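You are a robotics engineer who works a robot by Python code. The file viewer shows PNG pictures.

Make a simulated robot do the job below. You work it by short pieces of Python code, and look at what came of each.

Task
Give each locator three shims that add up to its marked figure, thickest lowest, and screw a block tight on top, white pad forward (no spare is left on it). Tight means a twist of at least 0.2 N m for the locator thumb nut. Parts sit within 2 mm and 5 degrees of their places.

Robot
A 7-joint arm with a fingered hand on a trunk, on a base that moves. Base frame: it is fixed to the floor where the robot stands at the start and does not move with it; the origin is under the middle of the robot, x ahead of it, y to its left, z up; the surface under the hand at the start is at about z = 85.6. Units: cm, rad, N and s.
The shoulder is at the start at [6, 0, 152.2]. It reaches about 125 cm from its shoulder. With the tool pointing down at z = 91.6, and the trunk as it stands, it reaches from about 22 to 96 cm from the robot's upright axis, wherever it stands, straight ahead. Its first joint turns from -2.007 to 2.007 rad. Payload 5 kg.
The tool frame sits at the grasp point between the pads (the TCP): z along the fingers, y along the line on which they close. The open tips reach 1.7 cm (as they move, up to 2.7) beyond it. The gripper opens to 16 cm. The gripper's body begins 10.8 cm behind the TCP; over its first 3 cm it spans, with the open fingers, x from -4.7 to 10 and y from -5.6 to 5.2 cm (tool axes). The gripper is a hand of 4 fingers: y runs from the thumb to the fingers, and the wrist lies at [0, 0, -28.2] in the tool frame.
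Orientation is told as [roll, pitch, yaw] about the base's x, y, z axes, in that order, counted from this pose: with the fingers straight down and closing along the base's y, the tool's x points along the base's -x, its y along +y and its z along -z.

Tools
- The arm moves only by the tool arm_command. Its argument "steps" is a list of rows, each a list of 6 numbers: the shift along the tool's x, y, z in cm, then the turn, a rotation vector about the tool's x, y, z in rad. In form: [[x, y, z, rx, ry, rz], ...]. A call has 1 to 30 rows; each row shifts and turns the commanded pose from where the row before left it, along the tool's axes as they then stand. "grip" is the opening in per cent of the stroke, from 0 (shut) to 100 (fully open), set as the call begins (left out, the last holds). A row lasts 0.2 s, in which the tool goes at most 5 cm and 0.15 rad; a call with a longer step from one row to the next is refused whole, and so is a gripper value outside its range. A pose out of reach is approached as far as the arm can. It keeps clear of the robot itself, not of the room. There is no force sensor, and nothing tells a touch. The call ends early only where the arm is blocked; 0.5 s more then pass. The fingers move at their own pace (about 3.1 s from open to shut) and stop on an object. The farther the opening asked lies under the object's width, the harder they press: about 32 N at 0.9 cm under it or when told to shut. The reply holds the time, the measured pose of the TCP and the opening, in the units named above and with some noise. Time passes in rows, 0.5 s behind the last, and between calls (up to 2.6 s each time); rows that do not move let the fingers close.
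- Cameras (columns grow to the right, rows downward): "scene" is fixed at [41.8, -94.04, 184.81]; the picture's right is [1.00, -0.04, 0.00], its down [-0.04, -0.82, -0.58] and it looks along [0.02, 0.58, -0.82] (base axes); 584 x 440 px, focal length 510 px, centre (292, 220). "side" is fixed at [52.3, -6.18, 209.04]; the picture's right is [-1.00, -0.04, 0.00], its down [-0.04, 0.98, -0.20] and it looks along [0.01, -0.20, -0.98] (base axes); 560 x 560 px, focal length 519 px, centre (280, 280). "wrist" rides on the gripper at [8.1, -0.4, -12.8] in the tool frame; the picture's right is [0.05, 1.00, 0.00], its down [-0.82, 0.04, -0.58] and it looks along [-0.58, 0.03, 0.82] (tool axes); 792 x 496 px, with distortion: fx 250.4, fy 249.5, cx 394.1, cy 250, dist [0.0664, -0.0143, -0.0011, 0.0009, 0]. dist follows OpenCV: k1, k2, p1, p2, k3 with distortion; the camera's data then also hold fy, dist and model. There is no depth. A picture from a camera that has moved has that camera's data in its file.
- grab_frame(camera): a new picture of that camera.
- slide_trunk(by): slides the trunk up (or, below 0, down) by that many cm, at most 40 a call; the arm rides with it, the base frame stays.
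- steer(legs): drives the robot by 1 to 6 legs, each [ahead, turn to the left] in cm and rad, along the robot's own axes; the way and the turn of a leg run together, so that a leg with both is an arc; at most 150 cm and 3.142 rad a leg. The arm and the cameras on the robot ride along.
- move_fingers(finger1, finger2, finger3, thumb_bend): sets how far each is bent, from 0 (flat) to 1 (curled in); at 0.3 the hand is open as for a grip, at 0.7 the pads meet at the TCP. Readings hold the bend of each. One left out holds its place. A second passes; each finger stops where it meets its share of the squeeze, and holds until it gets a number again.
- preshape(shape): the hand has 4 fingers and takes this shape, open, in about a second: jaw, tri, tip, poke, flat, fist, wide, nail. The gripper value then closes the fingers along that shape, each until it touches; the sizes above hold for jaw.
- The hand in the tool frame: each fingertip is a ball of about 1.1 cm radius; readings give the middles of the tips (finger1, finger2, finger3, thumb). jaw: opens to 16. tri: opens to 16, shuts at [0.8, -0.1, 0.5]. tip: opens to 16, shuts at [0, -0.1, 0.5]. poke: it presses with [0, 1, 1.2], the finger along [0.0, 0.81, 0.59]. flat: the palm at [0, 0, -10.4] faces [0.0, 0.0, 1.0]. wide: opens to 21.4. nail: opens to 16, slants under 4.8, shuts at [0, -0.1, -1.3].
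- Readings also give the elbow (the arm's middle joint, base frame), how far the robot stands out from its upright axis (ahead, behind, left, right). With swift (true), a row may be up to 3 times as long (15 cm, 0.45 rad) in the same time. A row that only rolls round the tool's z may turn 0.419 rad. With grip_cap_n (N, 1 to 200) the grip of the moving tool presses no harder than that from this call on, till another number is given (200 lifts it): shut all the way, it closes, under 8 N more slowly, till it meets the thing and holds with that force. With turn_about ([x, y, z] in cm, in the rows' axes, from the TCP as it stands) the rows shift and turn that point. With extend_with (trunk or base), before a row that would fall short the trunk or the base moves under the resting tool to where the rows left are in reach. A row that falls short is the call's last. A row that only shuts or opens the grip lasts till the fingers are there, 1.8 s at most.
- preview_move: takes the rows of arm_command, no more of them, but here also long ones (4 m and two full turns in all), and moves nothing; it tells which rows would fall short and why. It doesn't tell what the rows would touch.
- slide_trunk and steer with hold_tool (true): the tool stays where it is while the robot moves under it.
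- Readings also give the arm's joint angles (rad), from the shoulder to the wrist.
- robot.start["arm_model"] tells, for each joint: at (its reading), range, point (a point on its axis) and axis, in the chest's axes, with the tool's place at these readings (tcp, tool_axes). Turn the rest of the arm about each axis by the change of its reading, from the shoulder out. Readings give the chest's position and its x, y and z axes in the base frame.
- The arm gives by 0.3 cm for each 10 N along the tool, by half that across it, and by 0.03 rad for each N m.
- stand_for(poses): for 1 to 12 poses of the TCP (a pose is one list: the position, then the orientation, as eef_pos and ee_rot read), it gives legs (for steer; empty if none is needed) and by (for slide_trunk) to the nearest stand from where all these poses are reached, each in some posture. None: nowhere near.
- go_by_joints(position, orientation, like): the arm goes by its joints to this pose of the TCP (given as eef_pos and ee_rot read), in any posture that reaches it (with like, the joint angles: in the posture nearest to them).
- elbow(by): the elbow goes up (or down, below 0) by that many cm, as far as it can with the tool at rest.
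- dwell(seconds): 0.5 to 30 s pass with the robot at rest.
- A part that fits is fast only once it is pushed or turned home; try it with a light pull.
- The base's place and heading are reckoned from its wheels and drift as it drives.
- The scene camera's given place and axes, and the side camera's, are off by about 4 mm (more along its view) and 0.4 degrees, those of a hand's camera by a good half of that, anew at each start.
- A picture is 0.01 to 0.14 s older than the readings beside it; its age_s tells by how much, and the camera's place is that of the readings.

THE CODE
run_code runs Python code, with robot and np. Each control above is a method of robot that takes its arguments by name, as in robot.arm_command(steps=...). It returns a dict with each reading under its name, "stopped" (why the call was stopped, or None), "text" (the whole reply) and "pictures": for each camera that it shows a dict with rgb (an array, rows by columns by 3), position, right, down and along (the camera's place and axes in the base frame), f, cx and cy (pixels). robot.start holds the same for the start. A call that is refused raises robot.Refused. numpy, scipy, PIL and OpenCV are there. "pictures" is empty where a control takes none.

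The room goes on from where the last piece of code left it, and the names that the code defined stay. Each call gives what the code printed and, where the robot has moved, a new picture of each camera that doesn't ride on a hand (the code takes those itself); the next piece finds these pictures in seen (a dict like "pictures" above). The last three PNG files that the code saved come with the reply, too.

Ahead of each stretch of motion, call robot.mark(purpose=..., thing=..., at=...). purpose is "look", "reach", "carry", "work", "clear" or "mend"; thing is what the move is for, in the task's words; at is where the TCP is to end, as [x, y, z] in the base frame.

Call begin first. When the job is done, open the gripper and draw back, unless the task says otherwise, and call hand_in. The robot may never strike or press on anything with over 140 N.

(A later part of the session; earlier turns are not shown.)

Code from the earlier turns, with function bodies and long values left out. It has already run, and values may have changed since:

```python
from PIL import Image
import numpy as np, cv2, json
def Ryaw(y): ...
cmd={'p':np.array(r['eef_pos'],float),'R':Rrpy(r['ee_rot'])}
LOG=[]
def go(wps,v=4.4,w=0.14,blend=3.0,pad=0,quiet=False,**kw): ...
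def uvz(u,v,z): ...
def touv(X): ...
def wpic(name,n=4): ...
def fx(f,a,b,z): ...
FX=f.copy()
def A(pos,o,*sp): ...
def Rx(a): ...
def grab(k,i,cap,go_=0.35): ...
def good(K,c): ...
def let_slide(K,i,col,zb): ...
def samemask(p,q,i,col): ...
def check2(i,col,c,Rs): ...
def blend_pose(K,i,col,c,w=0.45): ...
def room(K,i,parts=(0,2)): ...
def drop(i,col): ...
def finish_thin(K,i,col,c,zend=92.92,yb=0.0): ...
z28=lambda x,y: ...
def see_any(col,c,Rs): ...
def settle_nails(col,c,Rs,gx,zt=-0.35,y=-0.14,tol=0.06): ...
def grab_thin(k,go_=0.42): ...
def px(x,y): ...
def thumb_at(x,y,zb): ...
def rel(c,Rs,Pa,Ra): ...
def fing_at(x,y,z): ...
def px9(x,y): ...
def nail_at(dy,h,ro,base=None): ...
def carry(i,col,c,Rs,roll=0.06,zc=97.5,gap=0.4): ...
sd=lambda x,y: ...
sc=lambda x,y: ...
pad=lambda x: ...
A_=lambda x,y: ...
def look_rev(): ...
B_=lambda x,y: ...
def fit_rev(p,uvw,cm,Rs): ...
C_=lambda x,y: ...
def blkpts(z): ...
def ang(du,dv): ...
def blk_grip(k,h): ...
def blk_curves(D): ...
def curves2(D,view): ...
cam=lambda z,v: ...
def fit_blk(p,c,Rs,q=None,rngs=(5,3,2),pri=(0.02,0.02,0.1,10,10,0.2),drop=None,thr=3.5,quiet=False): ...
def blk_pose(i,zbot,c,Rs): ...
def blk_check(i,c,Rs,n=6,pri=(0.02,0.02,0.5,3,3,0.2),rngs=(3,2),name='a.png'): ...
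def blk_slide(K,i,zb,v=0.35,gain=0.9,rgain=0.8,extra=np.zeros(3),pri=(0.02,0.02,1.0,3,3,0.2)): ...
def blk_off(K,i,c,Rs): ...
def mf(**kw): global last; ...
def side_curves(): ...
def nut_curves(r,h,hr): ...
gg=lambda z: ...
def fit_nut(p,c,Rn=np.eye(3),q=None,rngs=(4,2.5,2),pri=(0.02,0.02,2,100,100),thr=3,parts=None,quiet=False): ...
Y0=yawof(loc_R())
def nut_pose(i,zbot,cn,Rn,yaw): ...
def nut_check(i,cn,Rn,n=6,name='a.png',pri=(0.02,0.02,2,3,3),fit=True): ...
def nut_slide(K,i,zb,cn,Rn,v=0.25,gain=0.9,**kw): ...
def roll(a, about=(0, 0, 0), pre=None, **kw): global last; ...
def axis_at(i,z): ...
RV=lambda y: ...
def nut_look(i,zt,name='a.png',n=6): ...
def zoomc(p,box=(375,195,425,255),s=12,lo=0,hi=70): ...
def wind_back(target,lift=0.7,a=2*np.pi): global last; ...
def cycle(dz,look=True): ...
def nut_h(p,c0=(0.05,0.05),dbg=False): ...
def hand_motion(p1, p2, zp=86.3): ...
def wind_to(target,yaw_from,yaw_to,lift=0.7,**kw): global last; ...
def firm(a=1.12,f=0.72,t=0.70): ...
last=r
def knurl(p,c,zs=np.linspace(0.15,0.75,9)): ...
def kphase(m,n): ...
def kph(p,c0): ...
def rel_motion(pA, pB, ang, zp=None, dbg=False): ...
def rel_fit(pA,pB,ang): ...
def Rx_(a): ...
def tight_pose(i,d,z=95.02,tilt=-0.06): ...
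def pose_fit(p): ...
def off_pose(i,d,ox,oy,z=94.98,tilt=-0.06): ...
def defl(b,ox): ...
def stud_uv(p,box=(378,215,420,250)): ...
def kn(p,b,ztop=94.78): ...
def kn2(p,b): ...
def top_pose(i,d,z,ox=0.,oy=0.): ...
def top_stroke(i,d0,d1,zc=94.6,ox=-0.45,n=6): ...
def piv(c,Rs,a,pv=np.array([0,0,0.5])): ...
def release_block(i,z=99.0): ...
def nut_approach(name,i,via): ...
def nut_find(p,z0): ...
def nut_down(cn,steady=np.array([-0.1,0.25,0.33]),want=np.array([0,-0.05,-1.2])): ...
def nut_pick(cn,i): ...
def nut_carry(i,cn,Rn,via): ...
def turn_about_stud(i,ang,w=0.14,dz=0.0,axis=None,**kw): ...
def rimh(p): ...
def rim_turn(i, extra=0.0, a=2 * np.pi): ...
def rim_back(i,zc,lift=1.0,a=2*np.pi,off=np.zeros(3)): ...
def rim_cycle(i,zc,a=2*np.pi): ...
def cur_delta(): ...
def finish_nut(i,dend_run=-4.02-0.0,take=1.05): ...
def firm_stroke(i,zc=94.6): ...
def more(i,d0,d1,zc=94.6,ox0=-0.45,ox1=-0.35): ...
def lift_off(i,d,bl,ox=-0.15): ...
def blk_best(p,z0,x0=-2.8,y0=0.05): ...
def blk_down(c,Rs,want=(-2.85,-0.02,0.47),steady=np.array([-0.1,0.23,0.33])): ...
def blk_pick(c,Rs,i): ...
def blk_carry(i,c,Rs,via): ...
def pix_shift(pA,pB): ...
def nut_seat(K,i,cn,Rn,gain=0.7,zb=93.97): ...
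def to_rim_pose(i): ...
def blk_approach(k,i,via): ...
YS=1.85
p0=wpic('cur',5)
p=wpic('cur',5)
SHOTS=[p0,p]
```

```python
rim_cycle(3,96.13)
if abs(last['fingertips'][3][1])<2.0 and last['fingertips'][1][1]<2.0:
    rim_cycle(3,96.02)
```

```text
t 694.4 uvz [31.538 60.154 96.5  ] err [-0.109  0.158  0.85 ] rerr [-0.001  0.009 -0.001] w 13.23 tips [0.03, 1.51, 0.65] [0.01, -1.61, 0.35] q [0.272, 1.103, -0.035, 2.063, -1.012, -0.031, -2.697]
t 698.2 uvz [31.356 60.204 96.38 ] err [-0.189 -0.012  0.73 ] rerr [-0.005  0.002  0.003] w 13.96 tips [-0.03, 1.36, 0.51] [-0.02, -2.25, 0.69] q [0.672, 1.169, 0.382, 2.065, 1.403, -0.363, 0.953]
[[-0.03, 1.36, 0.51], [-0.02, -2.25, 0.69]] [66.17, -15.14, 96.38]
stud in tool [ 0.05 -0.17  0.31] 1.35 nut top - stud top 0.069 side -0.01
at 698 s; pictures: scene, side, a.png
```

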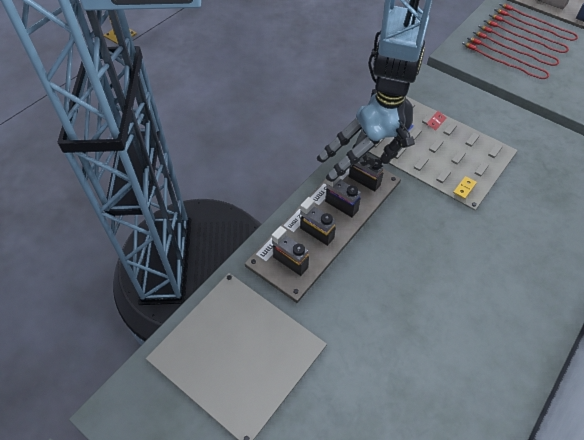

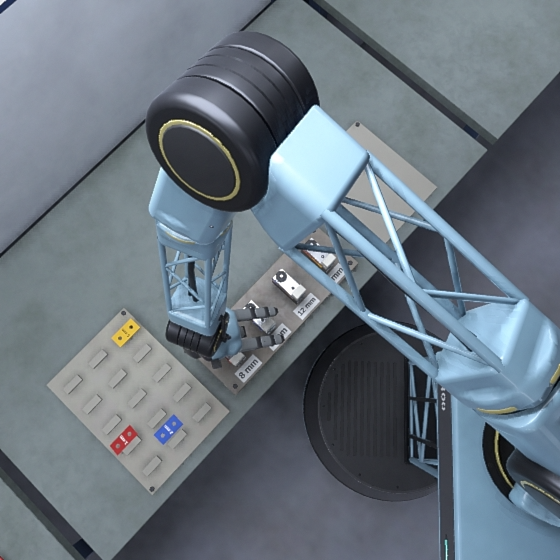

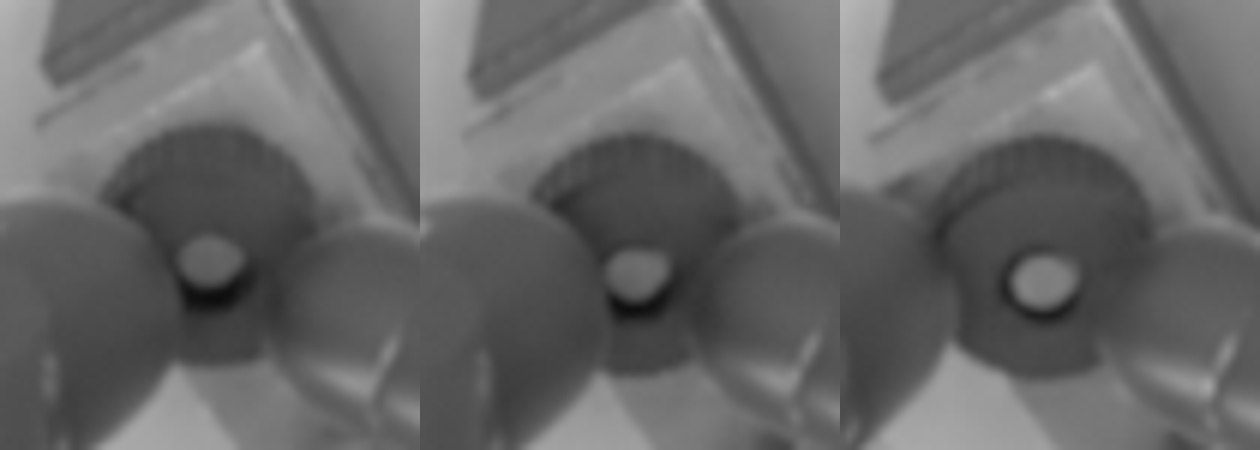

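```python
rim_back(3,96.04,lift=1.5); print(last['fingertips'][1::2])
rim_turn(3,0)
p=wpic('cur',5); SHOTS.append(p); print(last['fingertips'][1::2],last['eef_pos'])
nut_h(p)
Image.fromarray(np.hstack([zoomc(x,(360,175,430,250),6,0,160) for x in SHOTS[-4:]])).save('a.png')
```

```text
t 702.9 uvz [31.399 60.115 96.4  ] err [-0.229  0.078  0.84 ] rerr [-0.004  0.008  0.001] w 13.3 tips [-0.03, 1.36, 0.51] [0.03, -1.74, 0.38] q [0.281, 1.101, -0.026, 2.063, -0.878, -0.023, -2.834]
[[-0.03, 1.36, 0.51], [0.03, -1.74, 0.38]]
t 706.7 uvz [31.513 60.372 96.37 ] err [ 0.041 -0.002  0.81 ] rerr [-0.009  0.003  0.001] w 12.8 tips [-0.02, 1.34, 0.68] [-0.05, -1.2, 0.31] q [0.689, 1.176, 0.407, 2.065, 1.395, -0.389, 0.953]
[[-0.02, 1.34, 0.68], [-0.05, -1.2, 0.31]] [66.4, -15.13, 96.37]
stud in tool [-0.07  0.02  0.25] 1.45 nut top - stud top -0.052 side -0.03
at 707 s; pictures: scene, side, a.png
```

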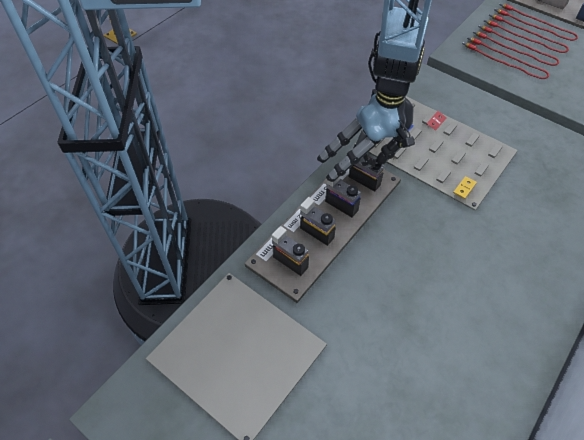

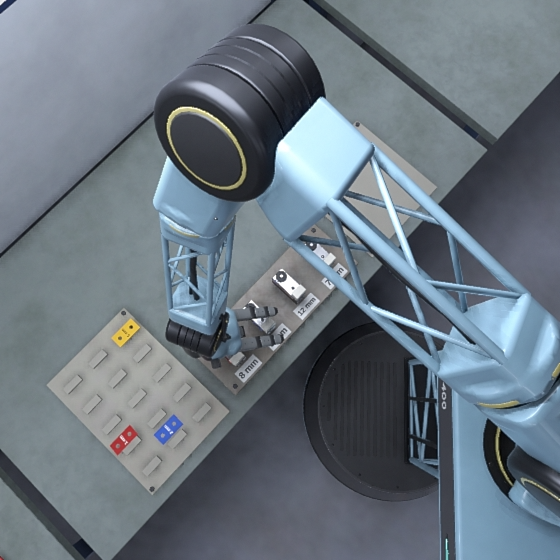

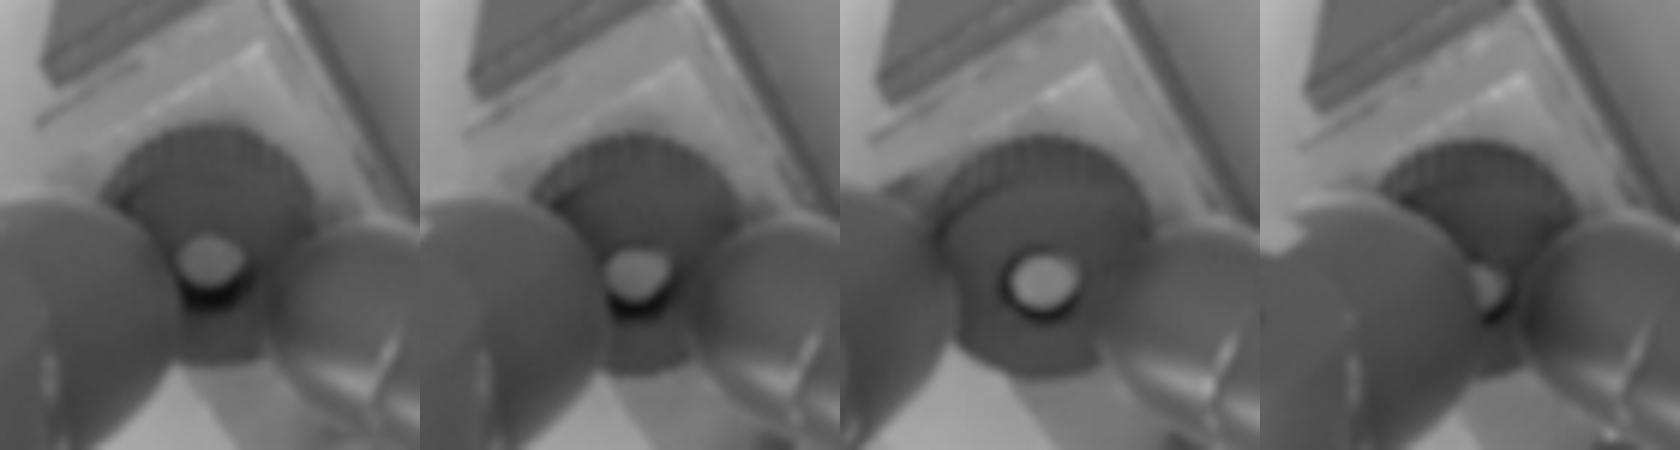

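```python
for L in LOG[-95:]:
    t=L['t']
    if (512<t<562) or (596<t<641) or t>682:
        print(t,touv(np.array(L['eef_pos'])).round(2),round(L['ee_rot'][2],3),L['fingertips'][1],L['fingertips'][3],L['bend'])
```

```text
512.9 [11.48 60.22 97.77] -1.552 [-0.04, 1.95, 0.72] [0.03, -1.84, 0.34] [0.0, 0.65, 0.0, 0.68]
515.6 [11.56 59.94 96.63] 1.55 [0.09, 1.5, 0.64] [0.01, -1.71, 0.38] [0.0, 0.68, 0.0, 0.68]
519.5 [11.47 60.15 96.54] 1.555 [0.02, 1.46, 0.54] [0.0, -1.61, 0.4] [0.0, 0.68, 0.0, 0.67]
524.0 [11.44 60.16 96.57] 1.549 [0.02, 1.46, 0.54] [-0.01, -1.65, 0.45] [0.0, 0.69, 0.0, 0.67]
527.7 [11.31 60.09 96.44] 1.553 [0.02, 1.46, 0.54] [0.02, -1.22, 0.32] [0.0, 0.68, 0.0, 0.69]
532.3 [11.57 60.12 96.36] 1.555 [-0.01, 1.51, 0.58] [0.05, -1.68, 0.4] [0.0, 0.68, 0.0, 0.67]
536.0 [11.3  60.28 96.53] 1.548 [0.01, 1.35, 0.68] [0.05, -1.68, 0.4] [0.0, 0.68, 0.0, 0.68]
540.6 [11.44 59.96 96.37] 1.552 [0.06, 1.42, 0.65] [0.05, -1.68, 0.4] [0.0, 0.68, 0.0, 0.68]
544.4 [11.34 60.13 96.39] 1.555 [0.01, 1.38, 0.69] [0.05, -1.86, 0.51] [0.0, 0.68, 0.0, 0.68]
548.5 [11.41 60.05 96.17] 0.592 [0.07, 1.33, 0.63] [-0.02, -1.71, 0.4] [0.0, 0.68, 0.0, 0.68]
549.8 [11.53 60.18 96.28] -0.454 [0.07, 1.33, 0.63] [-0.02, -1.71, 0.4] [0.0, 0.68, 0.0, 0.68]
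551.1 [11.59 60.   96.23] -0.453 [0.07, 1.33, 0.63] [0.05, -1.68, 0.5] [0.0, 0.69, 0.0, 0.69]
552.6 [11.81 60.2  96.37] -0.946 [0.07, 1.33, 0.63] [0.07, -1.66, 0.65] [0.0, 0.68, 0.0, 0.7]
553.7 [11.82 60.23 96.37] -1.21 [0.07, 1.33, 0.63] [0.07, -1.66, 0.65] [0.0, 0.68, 0.0, 0.7]
555.5 [11.46 60.21 98.18] -1.224 [0.01, 1.4, 0.65] [-0.04, -1.74, 0.43] [0.0, 0.68, 0.0, 0.68]
560.0 [-17.67  54.96  91.04] -0.712 [-0.01, 2.96, 0.59] [-0.04, -3.35, 0.41] [0.01, 0.6, 0.05, 0.6]
561.3 [-17.77  54.88  87.4 ] -0.705 [-0.01, 2.96, 0.59] [-0.05, -3.22, 0.43] [0.01, 0.6, 0.02, 0.6]
597.1 [21.45 60.14 97.73] -1.55 [0.02, 1.51, 0.75] [0.0, -1.72, 0.34] [0.0, 0.67, 0.0, 0.68]
599.6 [21.58 59.98 96.72] 1.72 [-0.02, 1.55, 0.65] [0.0, -1.72, 0.34] [0.0, 0.68, 0.0, 0.68]
603.2 [21.44 60.08 96.77] 1.723 [0.01, 1.3, 0.62] [-0.07, -1.78, 0.41] [0.0, 0.69, 0.0, 0.67]
607.8 [21.54 60.05 96.59] 1.717 [-0.03, 1.51, 0.54] [-0.02, -1.74, 0.37] [0.0, 0.68, 0.0, 0.68]
611.6 [21.63 60.17 96.5 ] 1.723 [0.0, 1.56, 0.54] [-0.04, -1.16, 0.19] [0.0, 0.68, 0.0, 0.69]
616.1 [21.5  60.04 96.34] 1.721 [0.01, 1.4, 0.59] [0.03, -1.65, 0.32] [0.0, 0.68, 0.0, 0.68]
620.1 [21.57 60.18 96.01] 1.724 [0.0, 1.8, 0.53] [0.02, -2.65, 0.66] [0.0, 0.67, 0.0, 0.65]
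624.7 [21.49 60.17 96.34] 1.723 [-0.05, 1.45, 0.57] [0.03, -1.71, 0.36] [0.0, 0.69, 0.0, 0.68]
628.7 [21.5  60.24 96.26] 1.72 [-0.05, 1.62, 0.58] [0.05, -1.42, 0.44] [0.0, 0.67, 0.0, 0.69]
632.8 [21.44 60.   96.27] 0.892 [0.02, 1.49, 0.56] [0.06, -1.66, 0.36] [0.0, 0.68, 0.0, 0.68]
634.3 [21.59 60.06 96.03] -0.454 [-0.07, 1.54, 0.53] [0.02, -1.57, 0.24] [0.0, 0.67, 0.0, 0.67]
635.4 [21.63 60.21 95.78] -0.454 [-0.05, 1.71, 0.55] [0.07, -1.68, 0.25] [0.0, 0.68, 0.0, 0.66]
637.0 [21.59 60.25 95.92] -0.949 [-0.05, 1.7, 0.76] [0.05, -1.73, 0.43] [0.0, 0.66, 0.0, 0.68]
638.0 [21.43 60.41 95.87] -1.147 [0.0, 1.81, 0.69] [0.05, -1.73, 0.43] [0.0, 0.66, 0.0, 0.68]
639.2 [21.38 60.54 98.35] -1.164 [-0.02, 1.37, 0.61] [0.05, -1.73, 0.43] [0.0, 0.68, 0.0, 0.68]
682.4 [31.47 60.23 97.68] -1.553 [-0.02, 4.16, 0.0] [-0.04, -4.57, -0.16] [0.01, 0.56, 0.01, 0.42]
683.5 [31.47 60.23 97.69] -1.553 [0.03, 1.78, 0.66] [0.01, -1.83, 0.39] [0.0, 0.66, 0.0, 0.67]
686.1 [31.48 60.11 96.56] 1.85 [0.03, 1.51, 0.65] [0.03, -1.7, 0.37] [0.0, 0.68, 0.0, 0.68]
689.8 [31.53 60.33 96.66] 1.853 [0.03, 1.51, 0.65] [0.01, -1.61, 0.35] [0.0, 0.68, 0.0, 0.69]
694.4 [31.54 60.15 96.5 ] 1.85 [0.03, 1.51, 0.65] [0.01, -1.61, 0.35] [0.0, 0.68, 0.0, 0.68]
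698.2 [31.36 60.2  96.38] 1.854 [-0.03, 1.36, 0.51] [-0.02, -2.25, 0.69] [0.0, 0.68, 0.0, 0.67]
702.9 [31.4  60.11 96.4 ] 1.852 [-0.03, 1.36, 0.51] [0.03, -1.74, 0.38] [0.0, 0.68, 0.0, 0.67]
706.7 [31.51 60.37 96.37] 1.852 [-0.02, 1.34, 0.68] [-0.05, -1.2, 0.31] [0.0, 0.68, 0.0, 0.69]
at 707 s; pictures: none, as the robot has not moved
```

```python
rim_cycle(3,95.93)
```

```text
t 711.4 uvz [31.439 60.146 96.29 ] err [-0.179  0.088  0.84 ] rerr [0.003 0.007 0.004] w 13.3 tips [-0.04, 1.38, 0.59] [-0.01, -1.66, 0.43] q [0.291, 1.107, -0.021, 2.059, -0.937, -0.023, -2.787]
t 715.2 uvz [31.33  60.265 96.01 ] err [-0.159 -0.072  0.56 ] rerr [-0.003  0.003  0.007] w 13.63 tips [-0.01, 1.5, 0.35] [-0.03, -2.12, 0.2] q [0.682, 1.182, 0.394, 2.058, 1.396, -0.375, 0.948]
[[-0.01, 1.5, 0.35], [-0.03, -2.12, 0.2]] [66.2, -15.2, 96.01]
stud in tool [-0.05 -0.12  0.3 ] 1.11 nut top - stud top -0.184 side 0.01
at 715 s; pictures: scene, side, a.png
```

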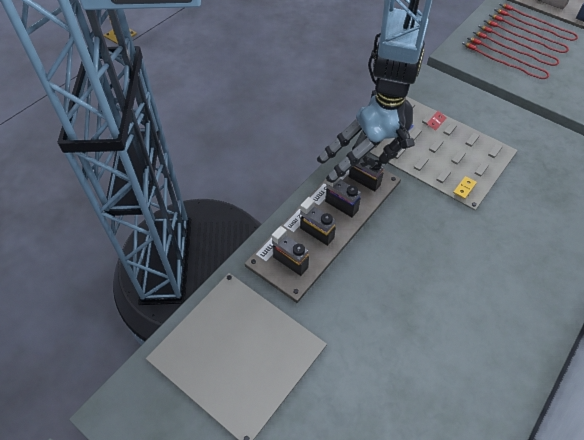

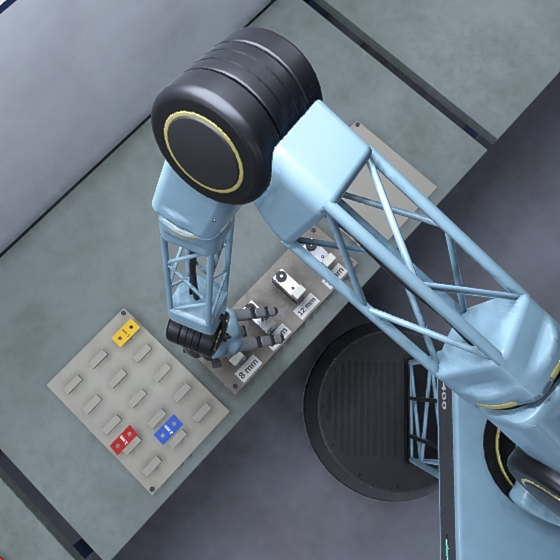

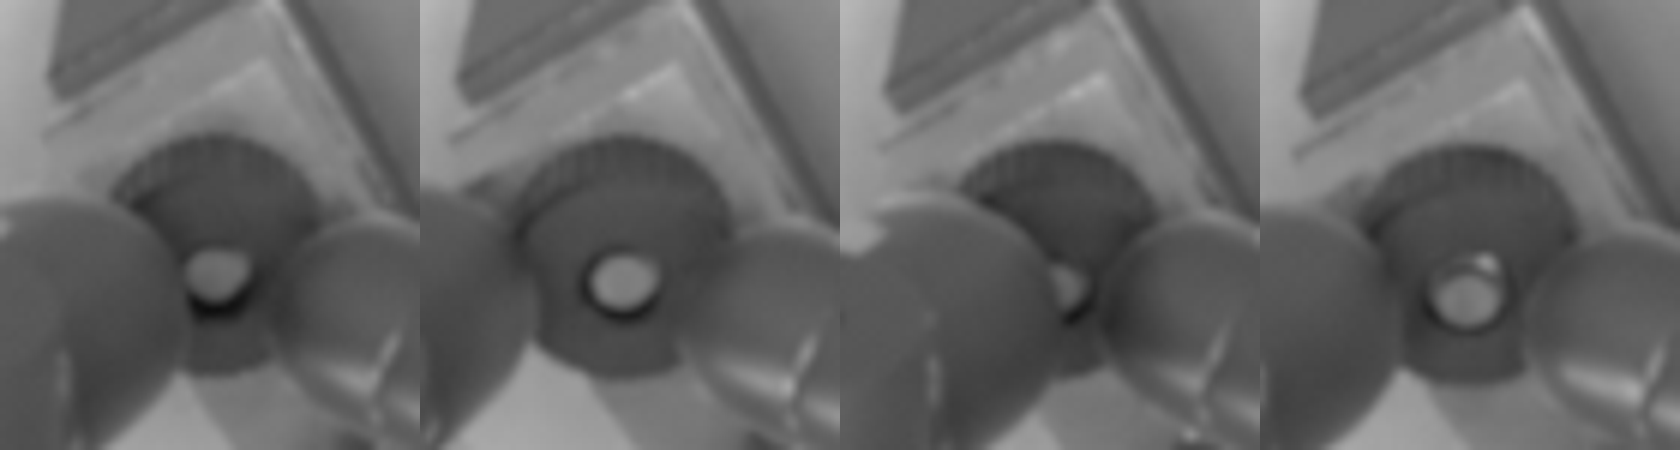

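```python
take=1.35
d_now=YS-2*np.pi-Y0
robot.mark(purpose="work", thing="thumb nut of the 8 mm locator (tighten)", at=[float(x) for x in axis_at(3,96.1)])
rim_back(3,95.82,lift=1.4,a=0.25+take-d_now)
print(last['fingertips'][1::2])
rim_turn(3,0,a=take)
print('delta',cur_delta(),last['fingertips'][1::2])
p0=wpic('t0',5); b0=pose_fit(p0); print('light',b0); nut_h(p0)
Image.fromarray(zoomc(p0,(350,165,450,265),7,0,160)).save('a.png')
```

```text
t 719.5 uvz [31.609 60.068 96.19 ] err [-0.129  0.268  0.85 ] rerr [0.003 0.003 0.007] w 13.27 tips [0.0, 1.41, 0.55] [0.05, -1.77, 0.4] q [0.298, 1.105, -0.01, 2.061, -0.457, -0.021, -2.313]
[[0.0, 1.41, 0.55], [0.05, -1.77, 0.4]]
t 721.0 uvz [31.673 60.236 95.95 ] err [0.041 0.208 0.61 ] rerr [-0.002  0.003  0.005] w 13.42 tips [-0.02, 1.55, 0.46] [0.0, -1.91, 0.15] q [0.307, 1.108, 0.002, 2.059, 0.164, -0.021, -1.587]
delta 0.2500000000000004 [[-0.02, 1.55, 0.46], [0.0, -1.91, 0.15]]
light (array([31.666, 60.223, 95.973]), np.float64(1.1172003162216084), 49, 0.1057572247046127)
stud in tool [ 0.06 -0.17  0.31] 1.0 nut top - stud top -0.181 side -0.01
at 721 s; pictures: scene, side, a.png
```

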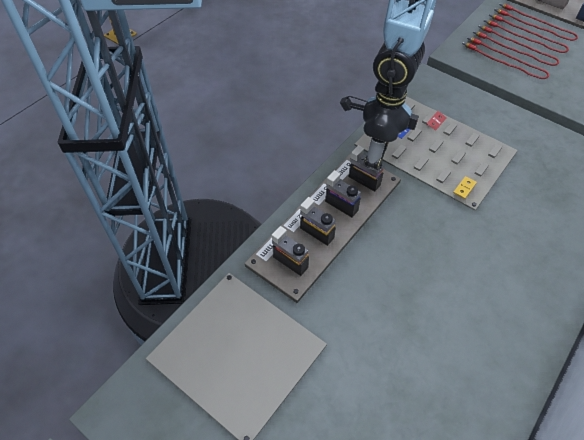

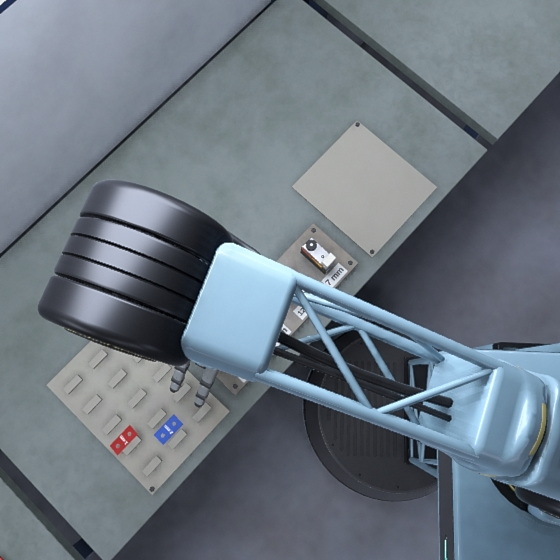

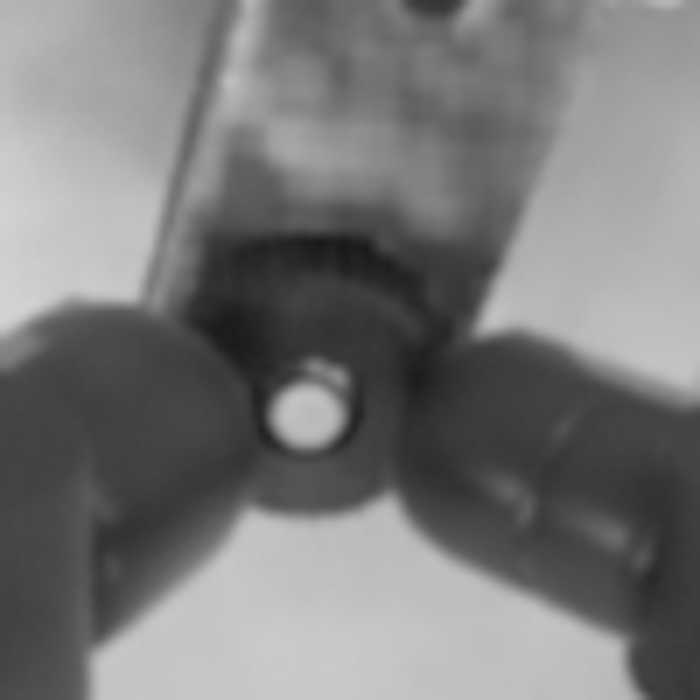

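```python
b1,b2,p1,p2=firm_stroke(3)
```

```text
light (array([31.666, 60.223, 95.972]), np.float64(1.1172257392366234), 49, 0.10592789416197276) [[-0.02, 1.55, 0.46], [0.0, -1.91, 0.15]]
t 722.1 uvz [31.403 60.335 96.15 ] err [-0.059 -0.062  2.03 ] rerr [-0.007  0.     0.004] w 13.1 tips [-0.02, 1.77, 0.83] [0.04, -1.43, 0.55] q [0.304, 1.107, -0.003, 2.059, 0.161, -0.023, -1.583]
press (array([31.361, 60.271, 96.226]), np.float64(1.118230642819817), 49, 0.08482648324324775) [[-0.02, 1.77, 0.83], [0.04, -1.43, 0.55]] force 54 (array([0.035, 0.153, 1.444]), array([0.05, 2.81]))
t 723.7 uvz [31.276 60.495 96.18 ] err [-0.278  0.106  2.06 ] rerr [-0.002  0.005  0.002] w 13.1 tips [0.04, 1.98, 0.93] [0.06, -1.48, 0.61] q [0.312, 1.108, -0.002, 2.049, 0.391, -0.009, -1.318]
turned (array([31.246, 60.611, 96.133]), np.float64(0.6171437345961533), 113, 0.09695543610164609) [[0.04, 1.98, 0.93], [0.06, -1.48, 0.61]] (array([0.45 , 0.148, 1.353]), array([ 0.05, -2.65])) lag vs start -0.0011 vs mean free 0.0071
at 724 s; pictures: scene, side, a.png
```

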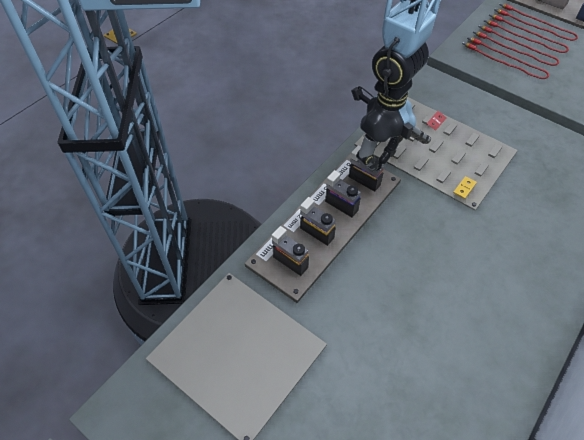

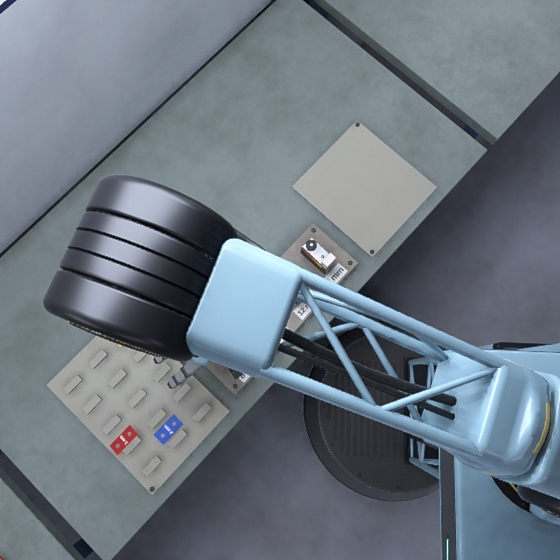

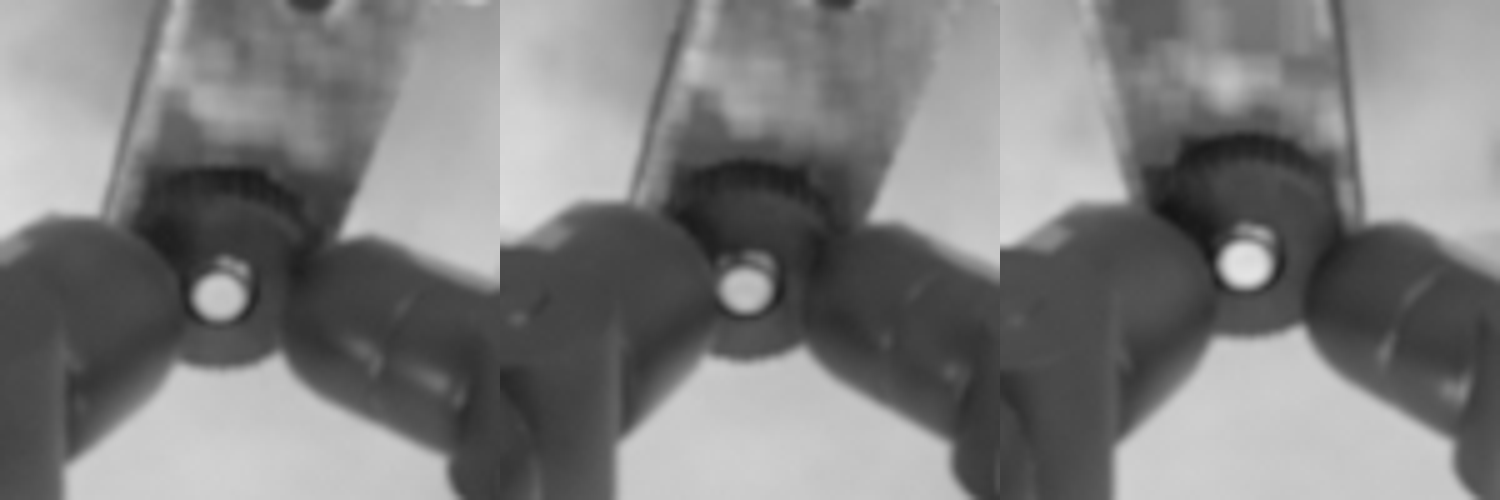

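```python
p3,b3=more(3,-0.25,-0.35,ox0=-0.45,ox1=-0.3)
Image.fromarray(np.hstack([zoomc(x,(360,170,440,250),8,0,110) for x in (p1,p2,p3)])).save('a.png')
```

```text
t 724.4 uvz [31.299 60.568 96.26 ] err [-0.097 -0.031  2.14 ] rerr [-0.003  0.004  0.012] w 13.07 tips [-0.02, 1.93, 1.02] [-0.03, -1.4, 0.67] q [0.314, 1.108, 0.0, 2.049, 0.433, -0.01, -1.271]
turned (array([31.188, 60.629, 96.12 ]), np.float64(0.528460556861576), 122, 0.10613801491172335) [[-0.02, 1.93, 1.02], [-0.03, -1.4, 0.67]] (array([0.498, 0.156, 1.339]), array([0.06, 0.61])) vs mean free 0.0185
at 724 s; pictures: scene, side, a.png
```

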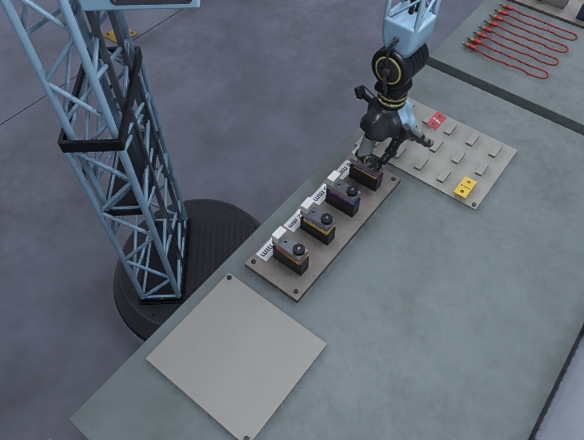

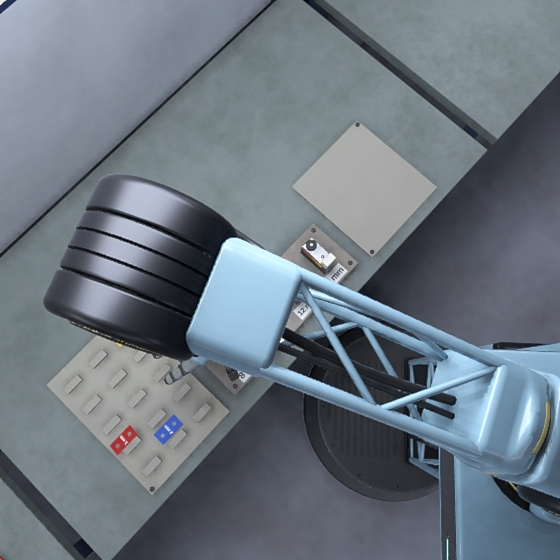

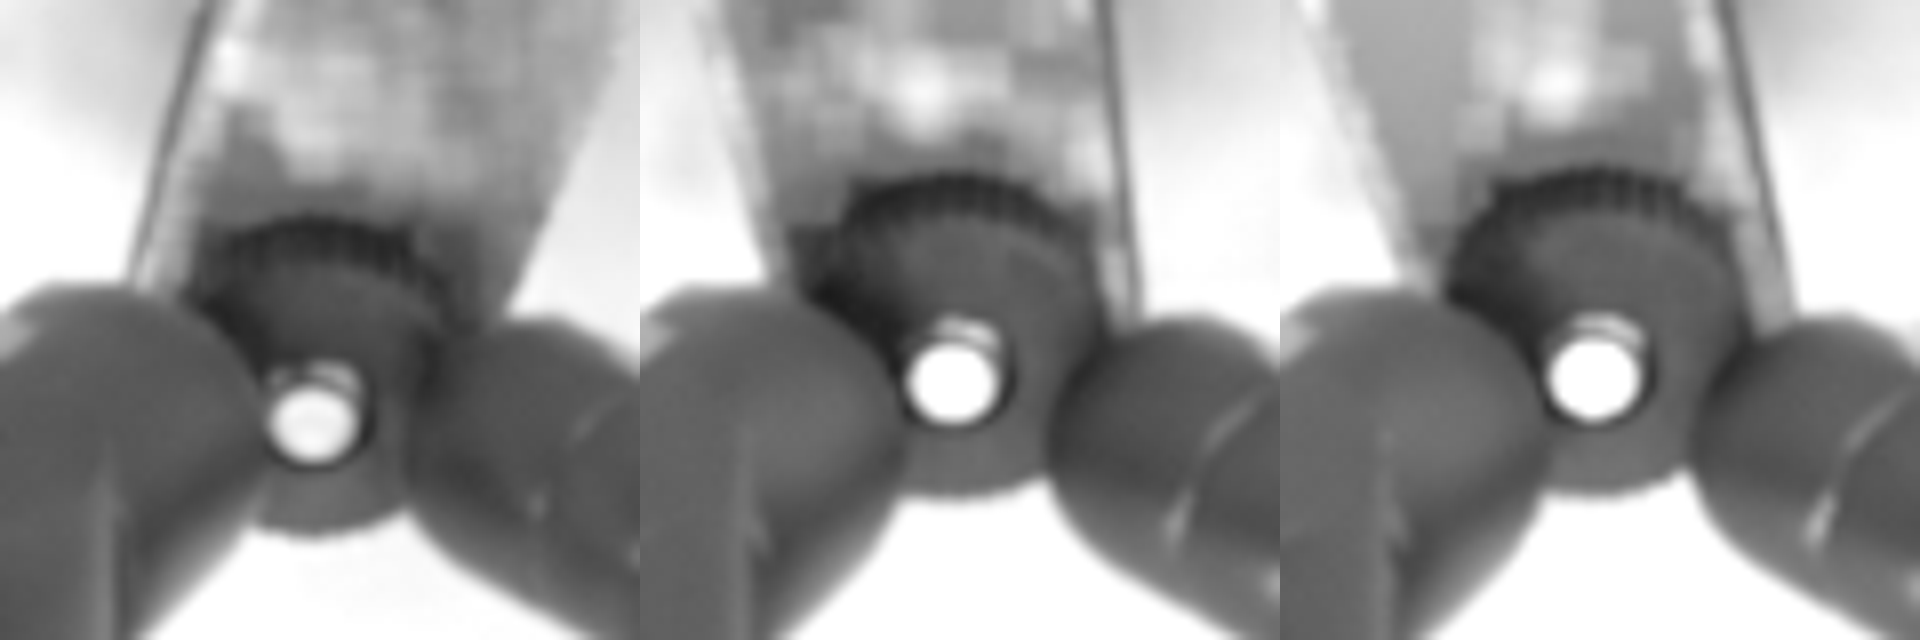

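```python
p4,b4=lift_off(3,-0.35,b3,ox=-0.3)
print(last['eef_pos'],last['ee_rot'],last['fingertips'])
```

```text
t 726.1 uvz [31.296 60.518 98.28 ] err [-0.137 -0.001  0.56 ] rerr [0.005 0.006 0.003] w 13.28 tips [-0.03, 1.34, 0.63] [-0.03, -1.74, 0.38] q [0.316, 1.063, -0.002, 2.08, 0.426, 0.007, -1.257]
free (array([31.272, 60.52 , 98.166]), np.float64(0.5157948598767448), 128, 0.10881480090093489) spring-back 0.0127 => 0.42 N m
stud in tool [0.38 0.11 0.32] 3.18 nut top - stud top -0.073 side 0.12
[66.37, -15.39, 98.28] [-0.004, 0.008, -1.055] [[2.94, 12.51, -1.61], [-0.03, 1.34, 0.63], [-2.99, 12.69, -1.54], [-0.03, -1.74, 0.38]]
at 726 s; pictures: scene, side, b.png
```

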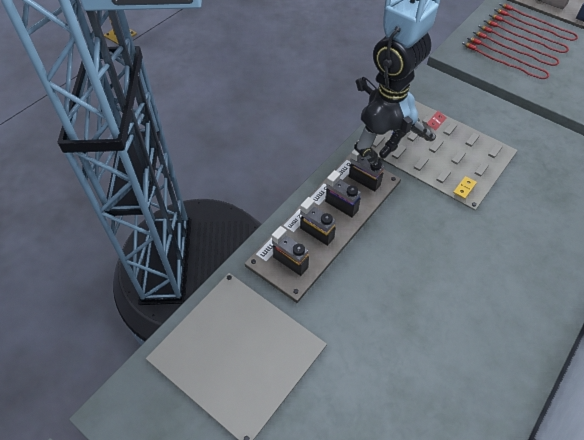

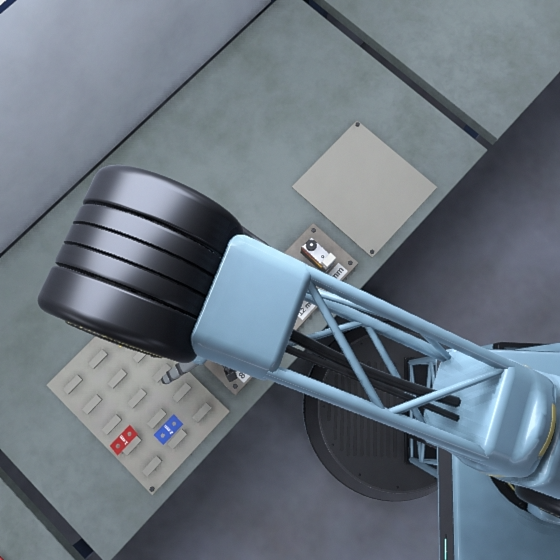

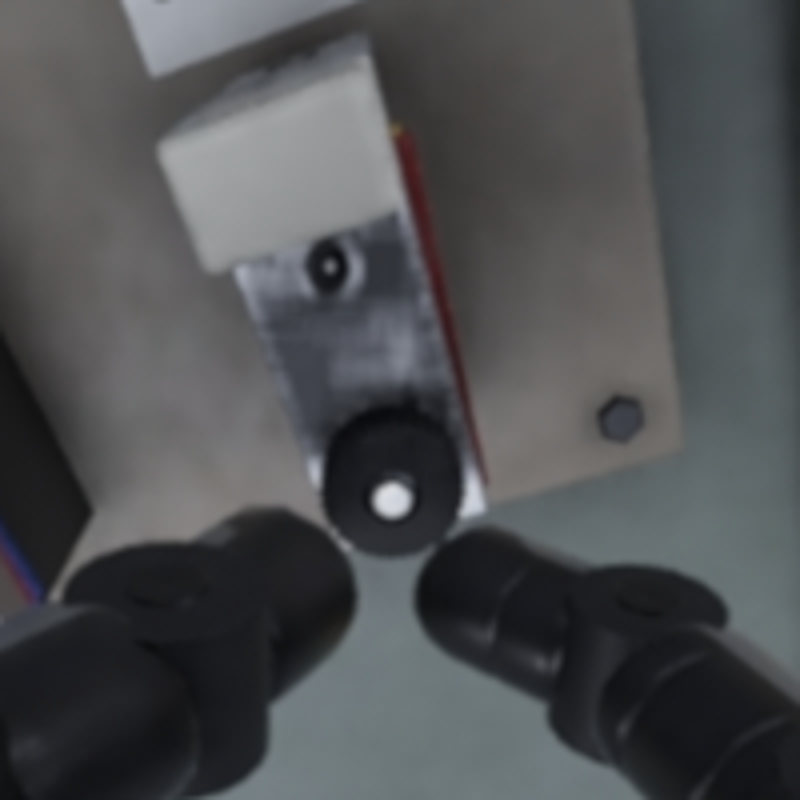

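```python
tg=A(uvz(21,60,110),Ryaw(Y0-0.15))
robot.mark(purpose="clear", thing="locators (job done, hand clear)", at=[float(x) for x in tg[0]])
go([(cmd['p']+np.array([0,0,4.0]),cmd['R']),tg],v=2.2,blend=1.5,grip=100)
print(last['eef_pos'],last['width'],last['fingertips'])
p=wpic('final',8)
Image.fromarray(np.clip(p['rgb'],0,255).astype('uint8')).resize((1584,992),Image.BICUBIC).save('a.png')
```

```text
t 728.3 uvz [ 20.928  60.031 110.06 ] err [-0.089  0.047  0.54 ] rerr [ 0.003  0.    -0.002] w 15.99 tips [-0.02, 9.09, 0.59] [-0.03, -9.28, 0.4] q [0.49, 0.794, -0.033, 2.272, 0.309, 0.086, -1.531]
[59.28, -22.97, 110.06] 15.99 [[2.96, 12.54, -1.51], [-0.02, 9.09, 0.59], [-3.03, 12.27, -1.4], [-0.03, -9.28, 0.4]]
at 728 s; pictures: scene, side, a.png
```

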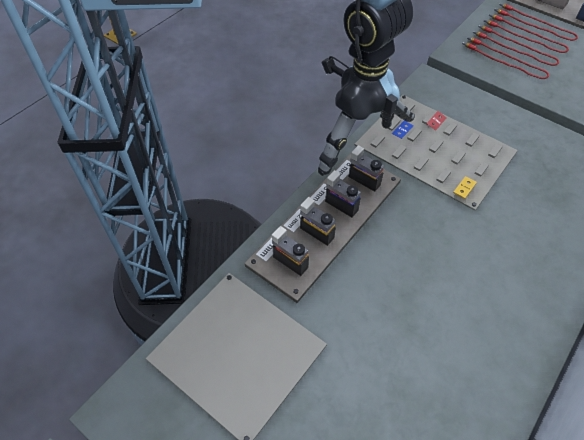

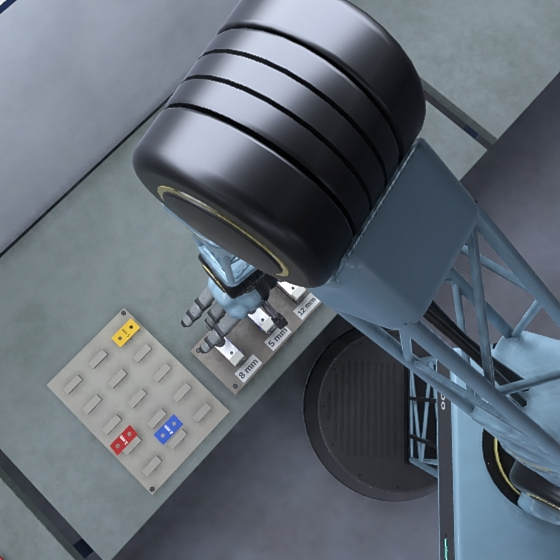

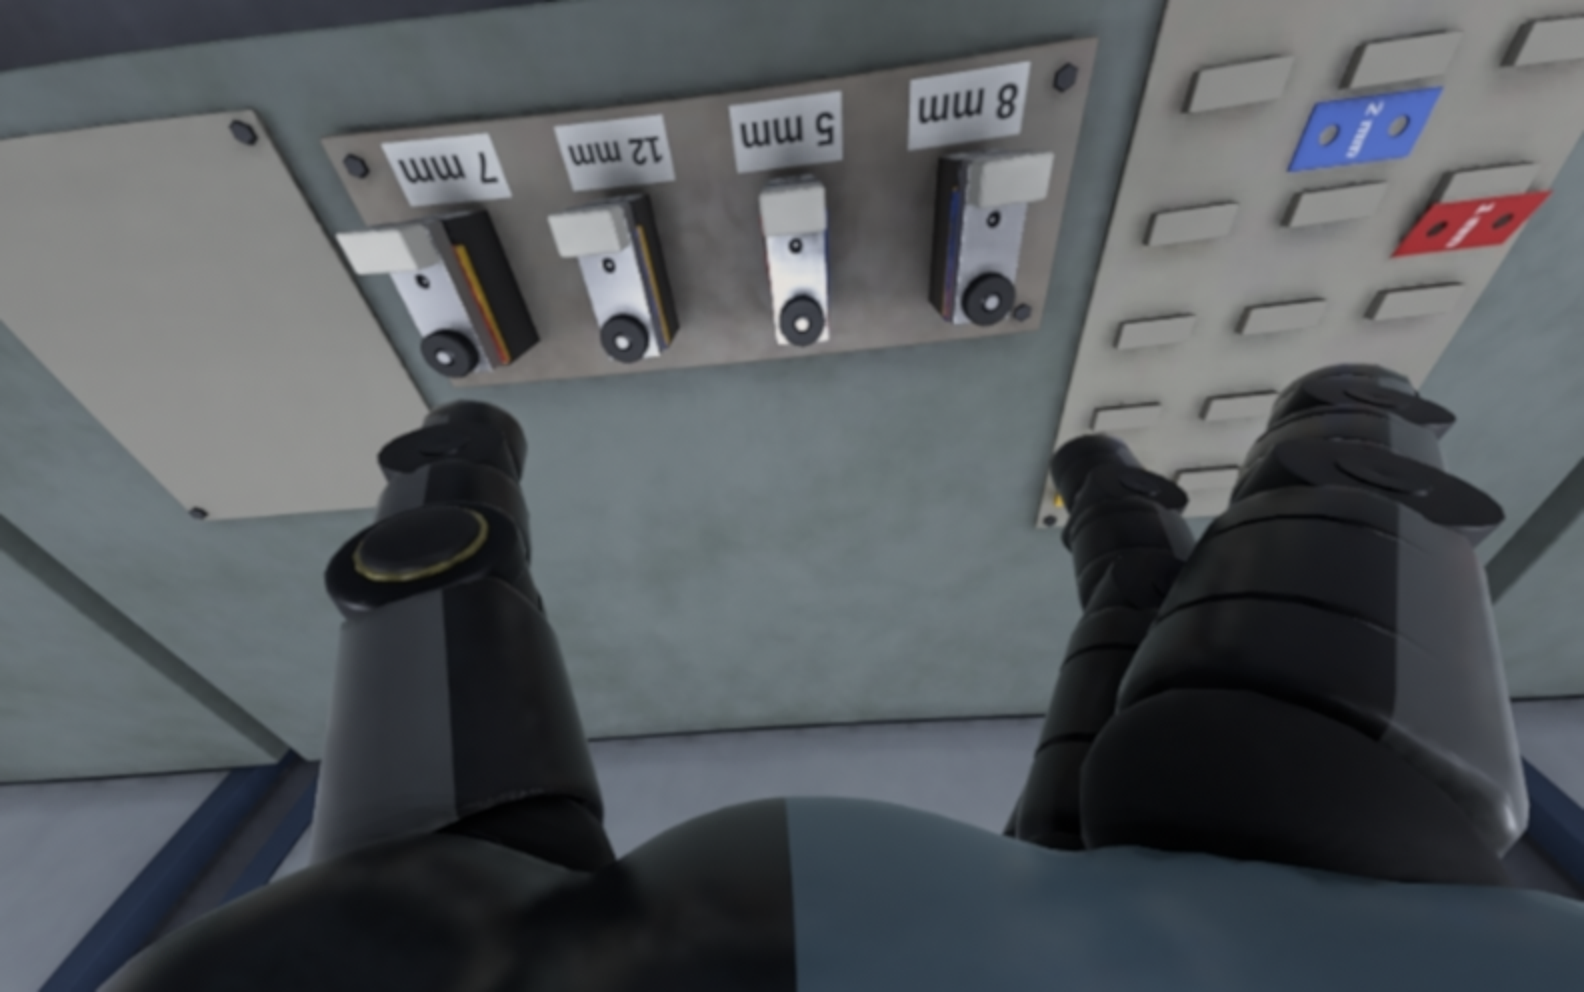

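```python
def avg(cam,n=10):
    out=[]
    for _ in range(n):
        r=robot.grab_frame(camera=cam)
        out.append(r['pictures'][cam]['rgb'].astype(float))
    return np.mean(out,0)
S=avg('scene'); T=avg('side',6)
S0=robot.start['pictures']['scene']['rgb']; T0=robot.start['pictures']['side']['rgb']
def cr(a,box,k,g=1.0): 
    im=Image.fromarray(np.clip(np.array(a,float)*g,0,255).astype('uint8')).crop(box); return im.resize((im.width*k,im.height*k),Image.LANCZOS)
cr(S,(255,135,400,290),8,1.5).save('a.png')
Image.fromarray(np.vstack([np.hstack([np.array(cr(S0,(350,85,530,215),4)),np.array(cr(S,(350,85,530,215),4))]),
   np.hstack([np.array(cr(T0,(45,305,225,495),4)),np.array(cr(T,(45,305,225,495),4))])])).save('b.png')
cr(p['rgb'],(160,60,540,200),5,1.4).save('c.png')
```

```text
at 728 s; pictures: a.png, b.png, c.png
```

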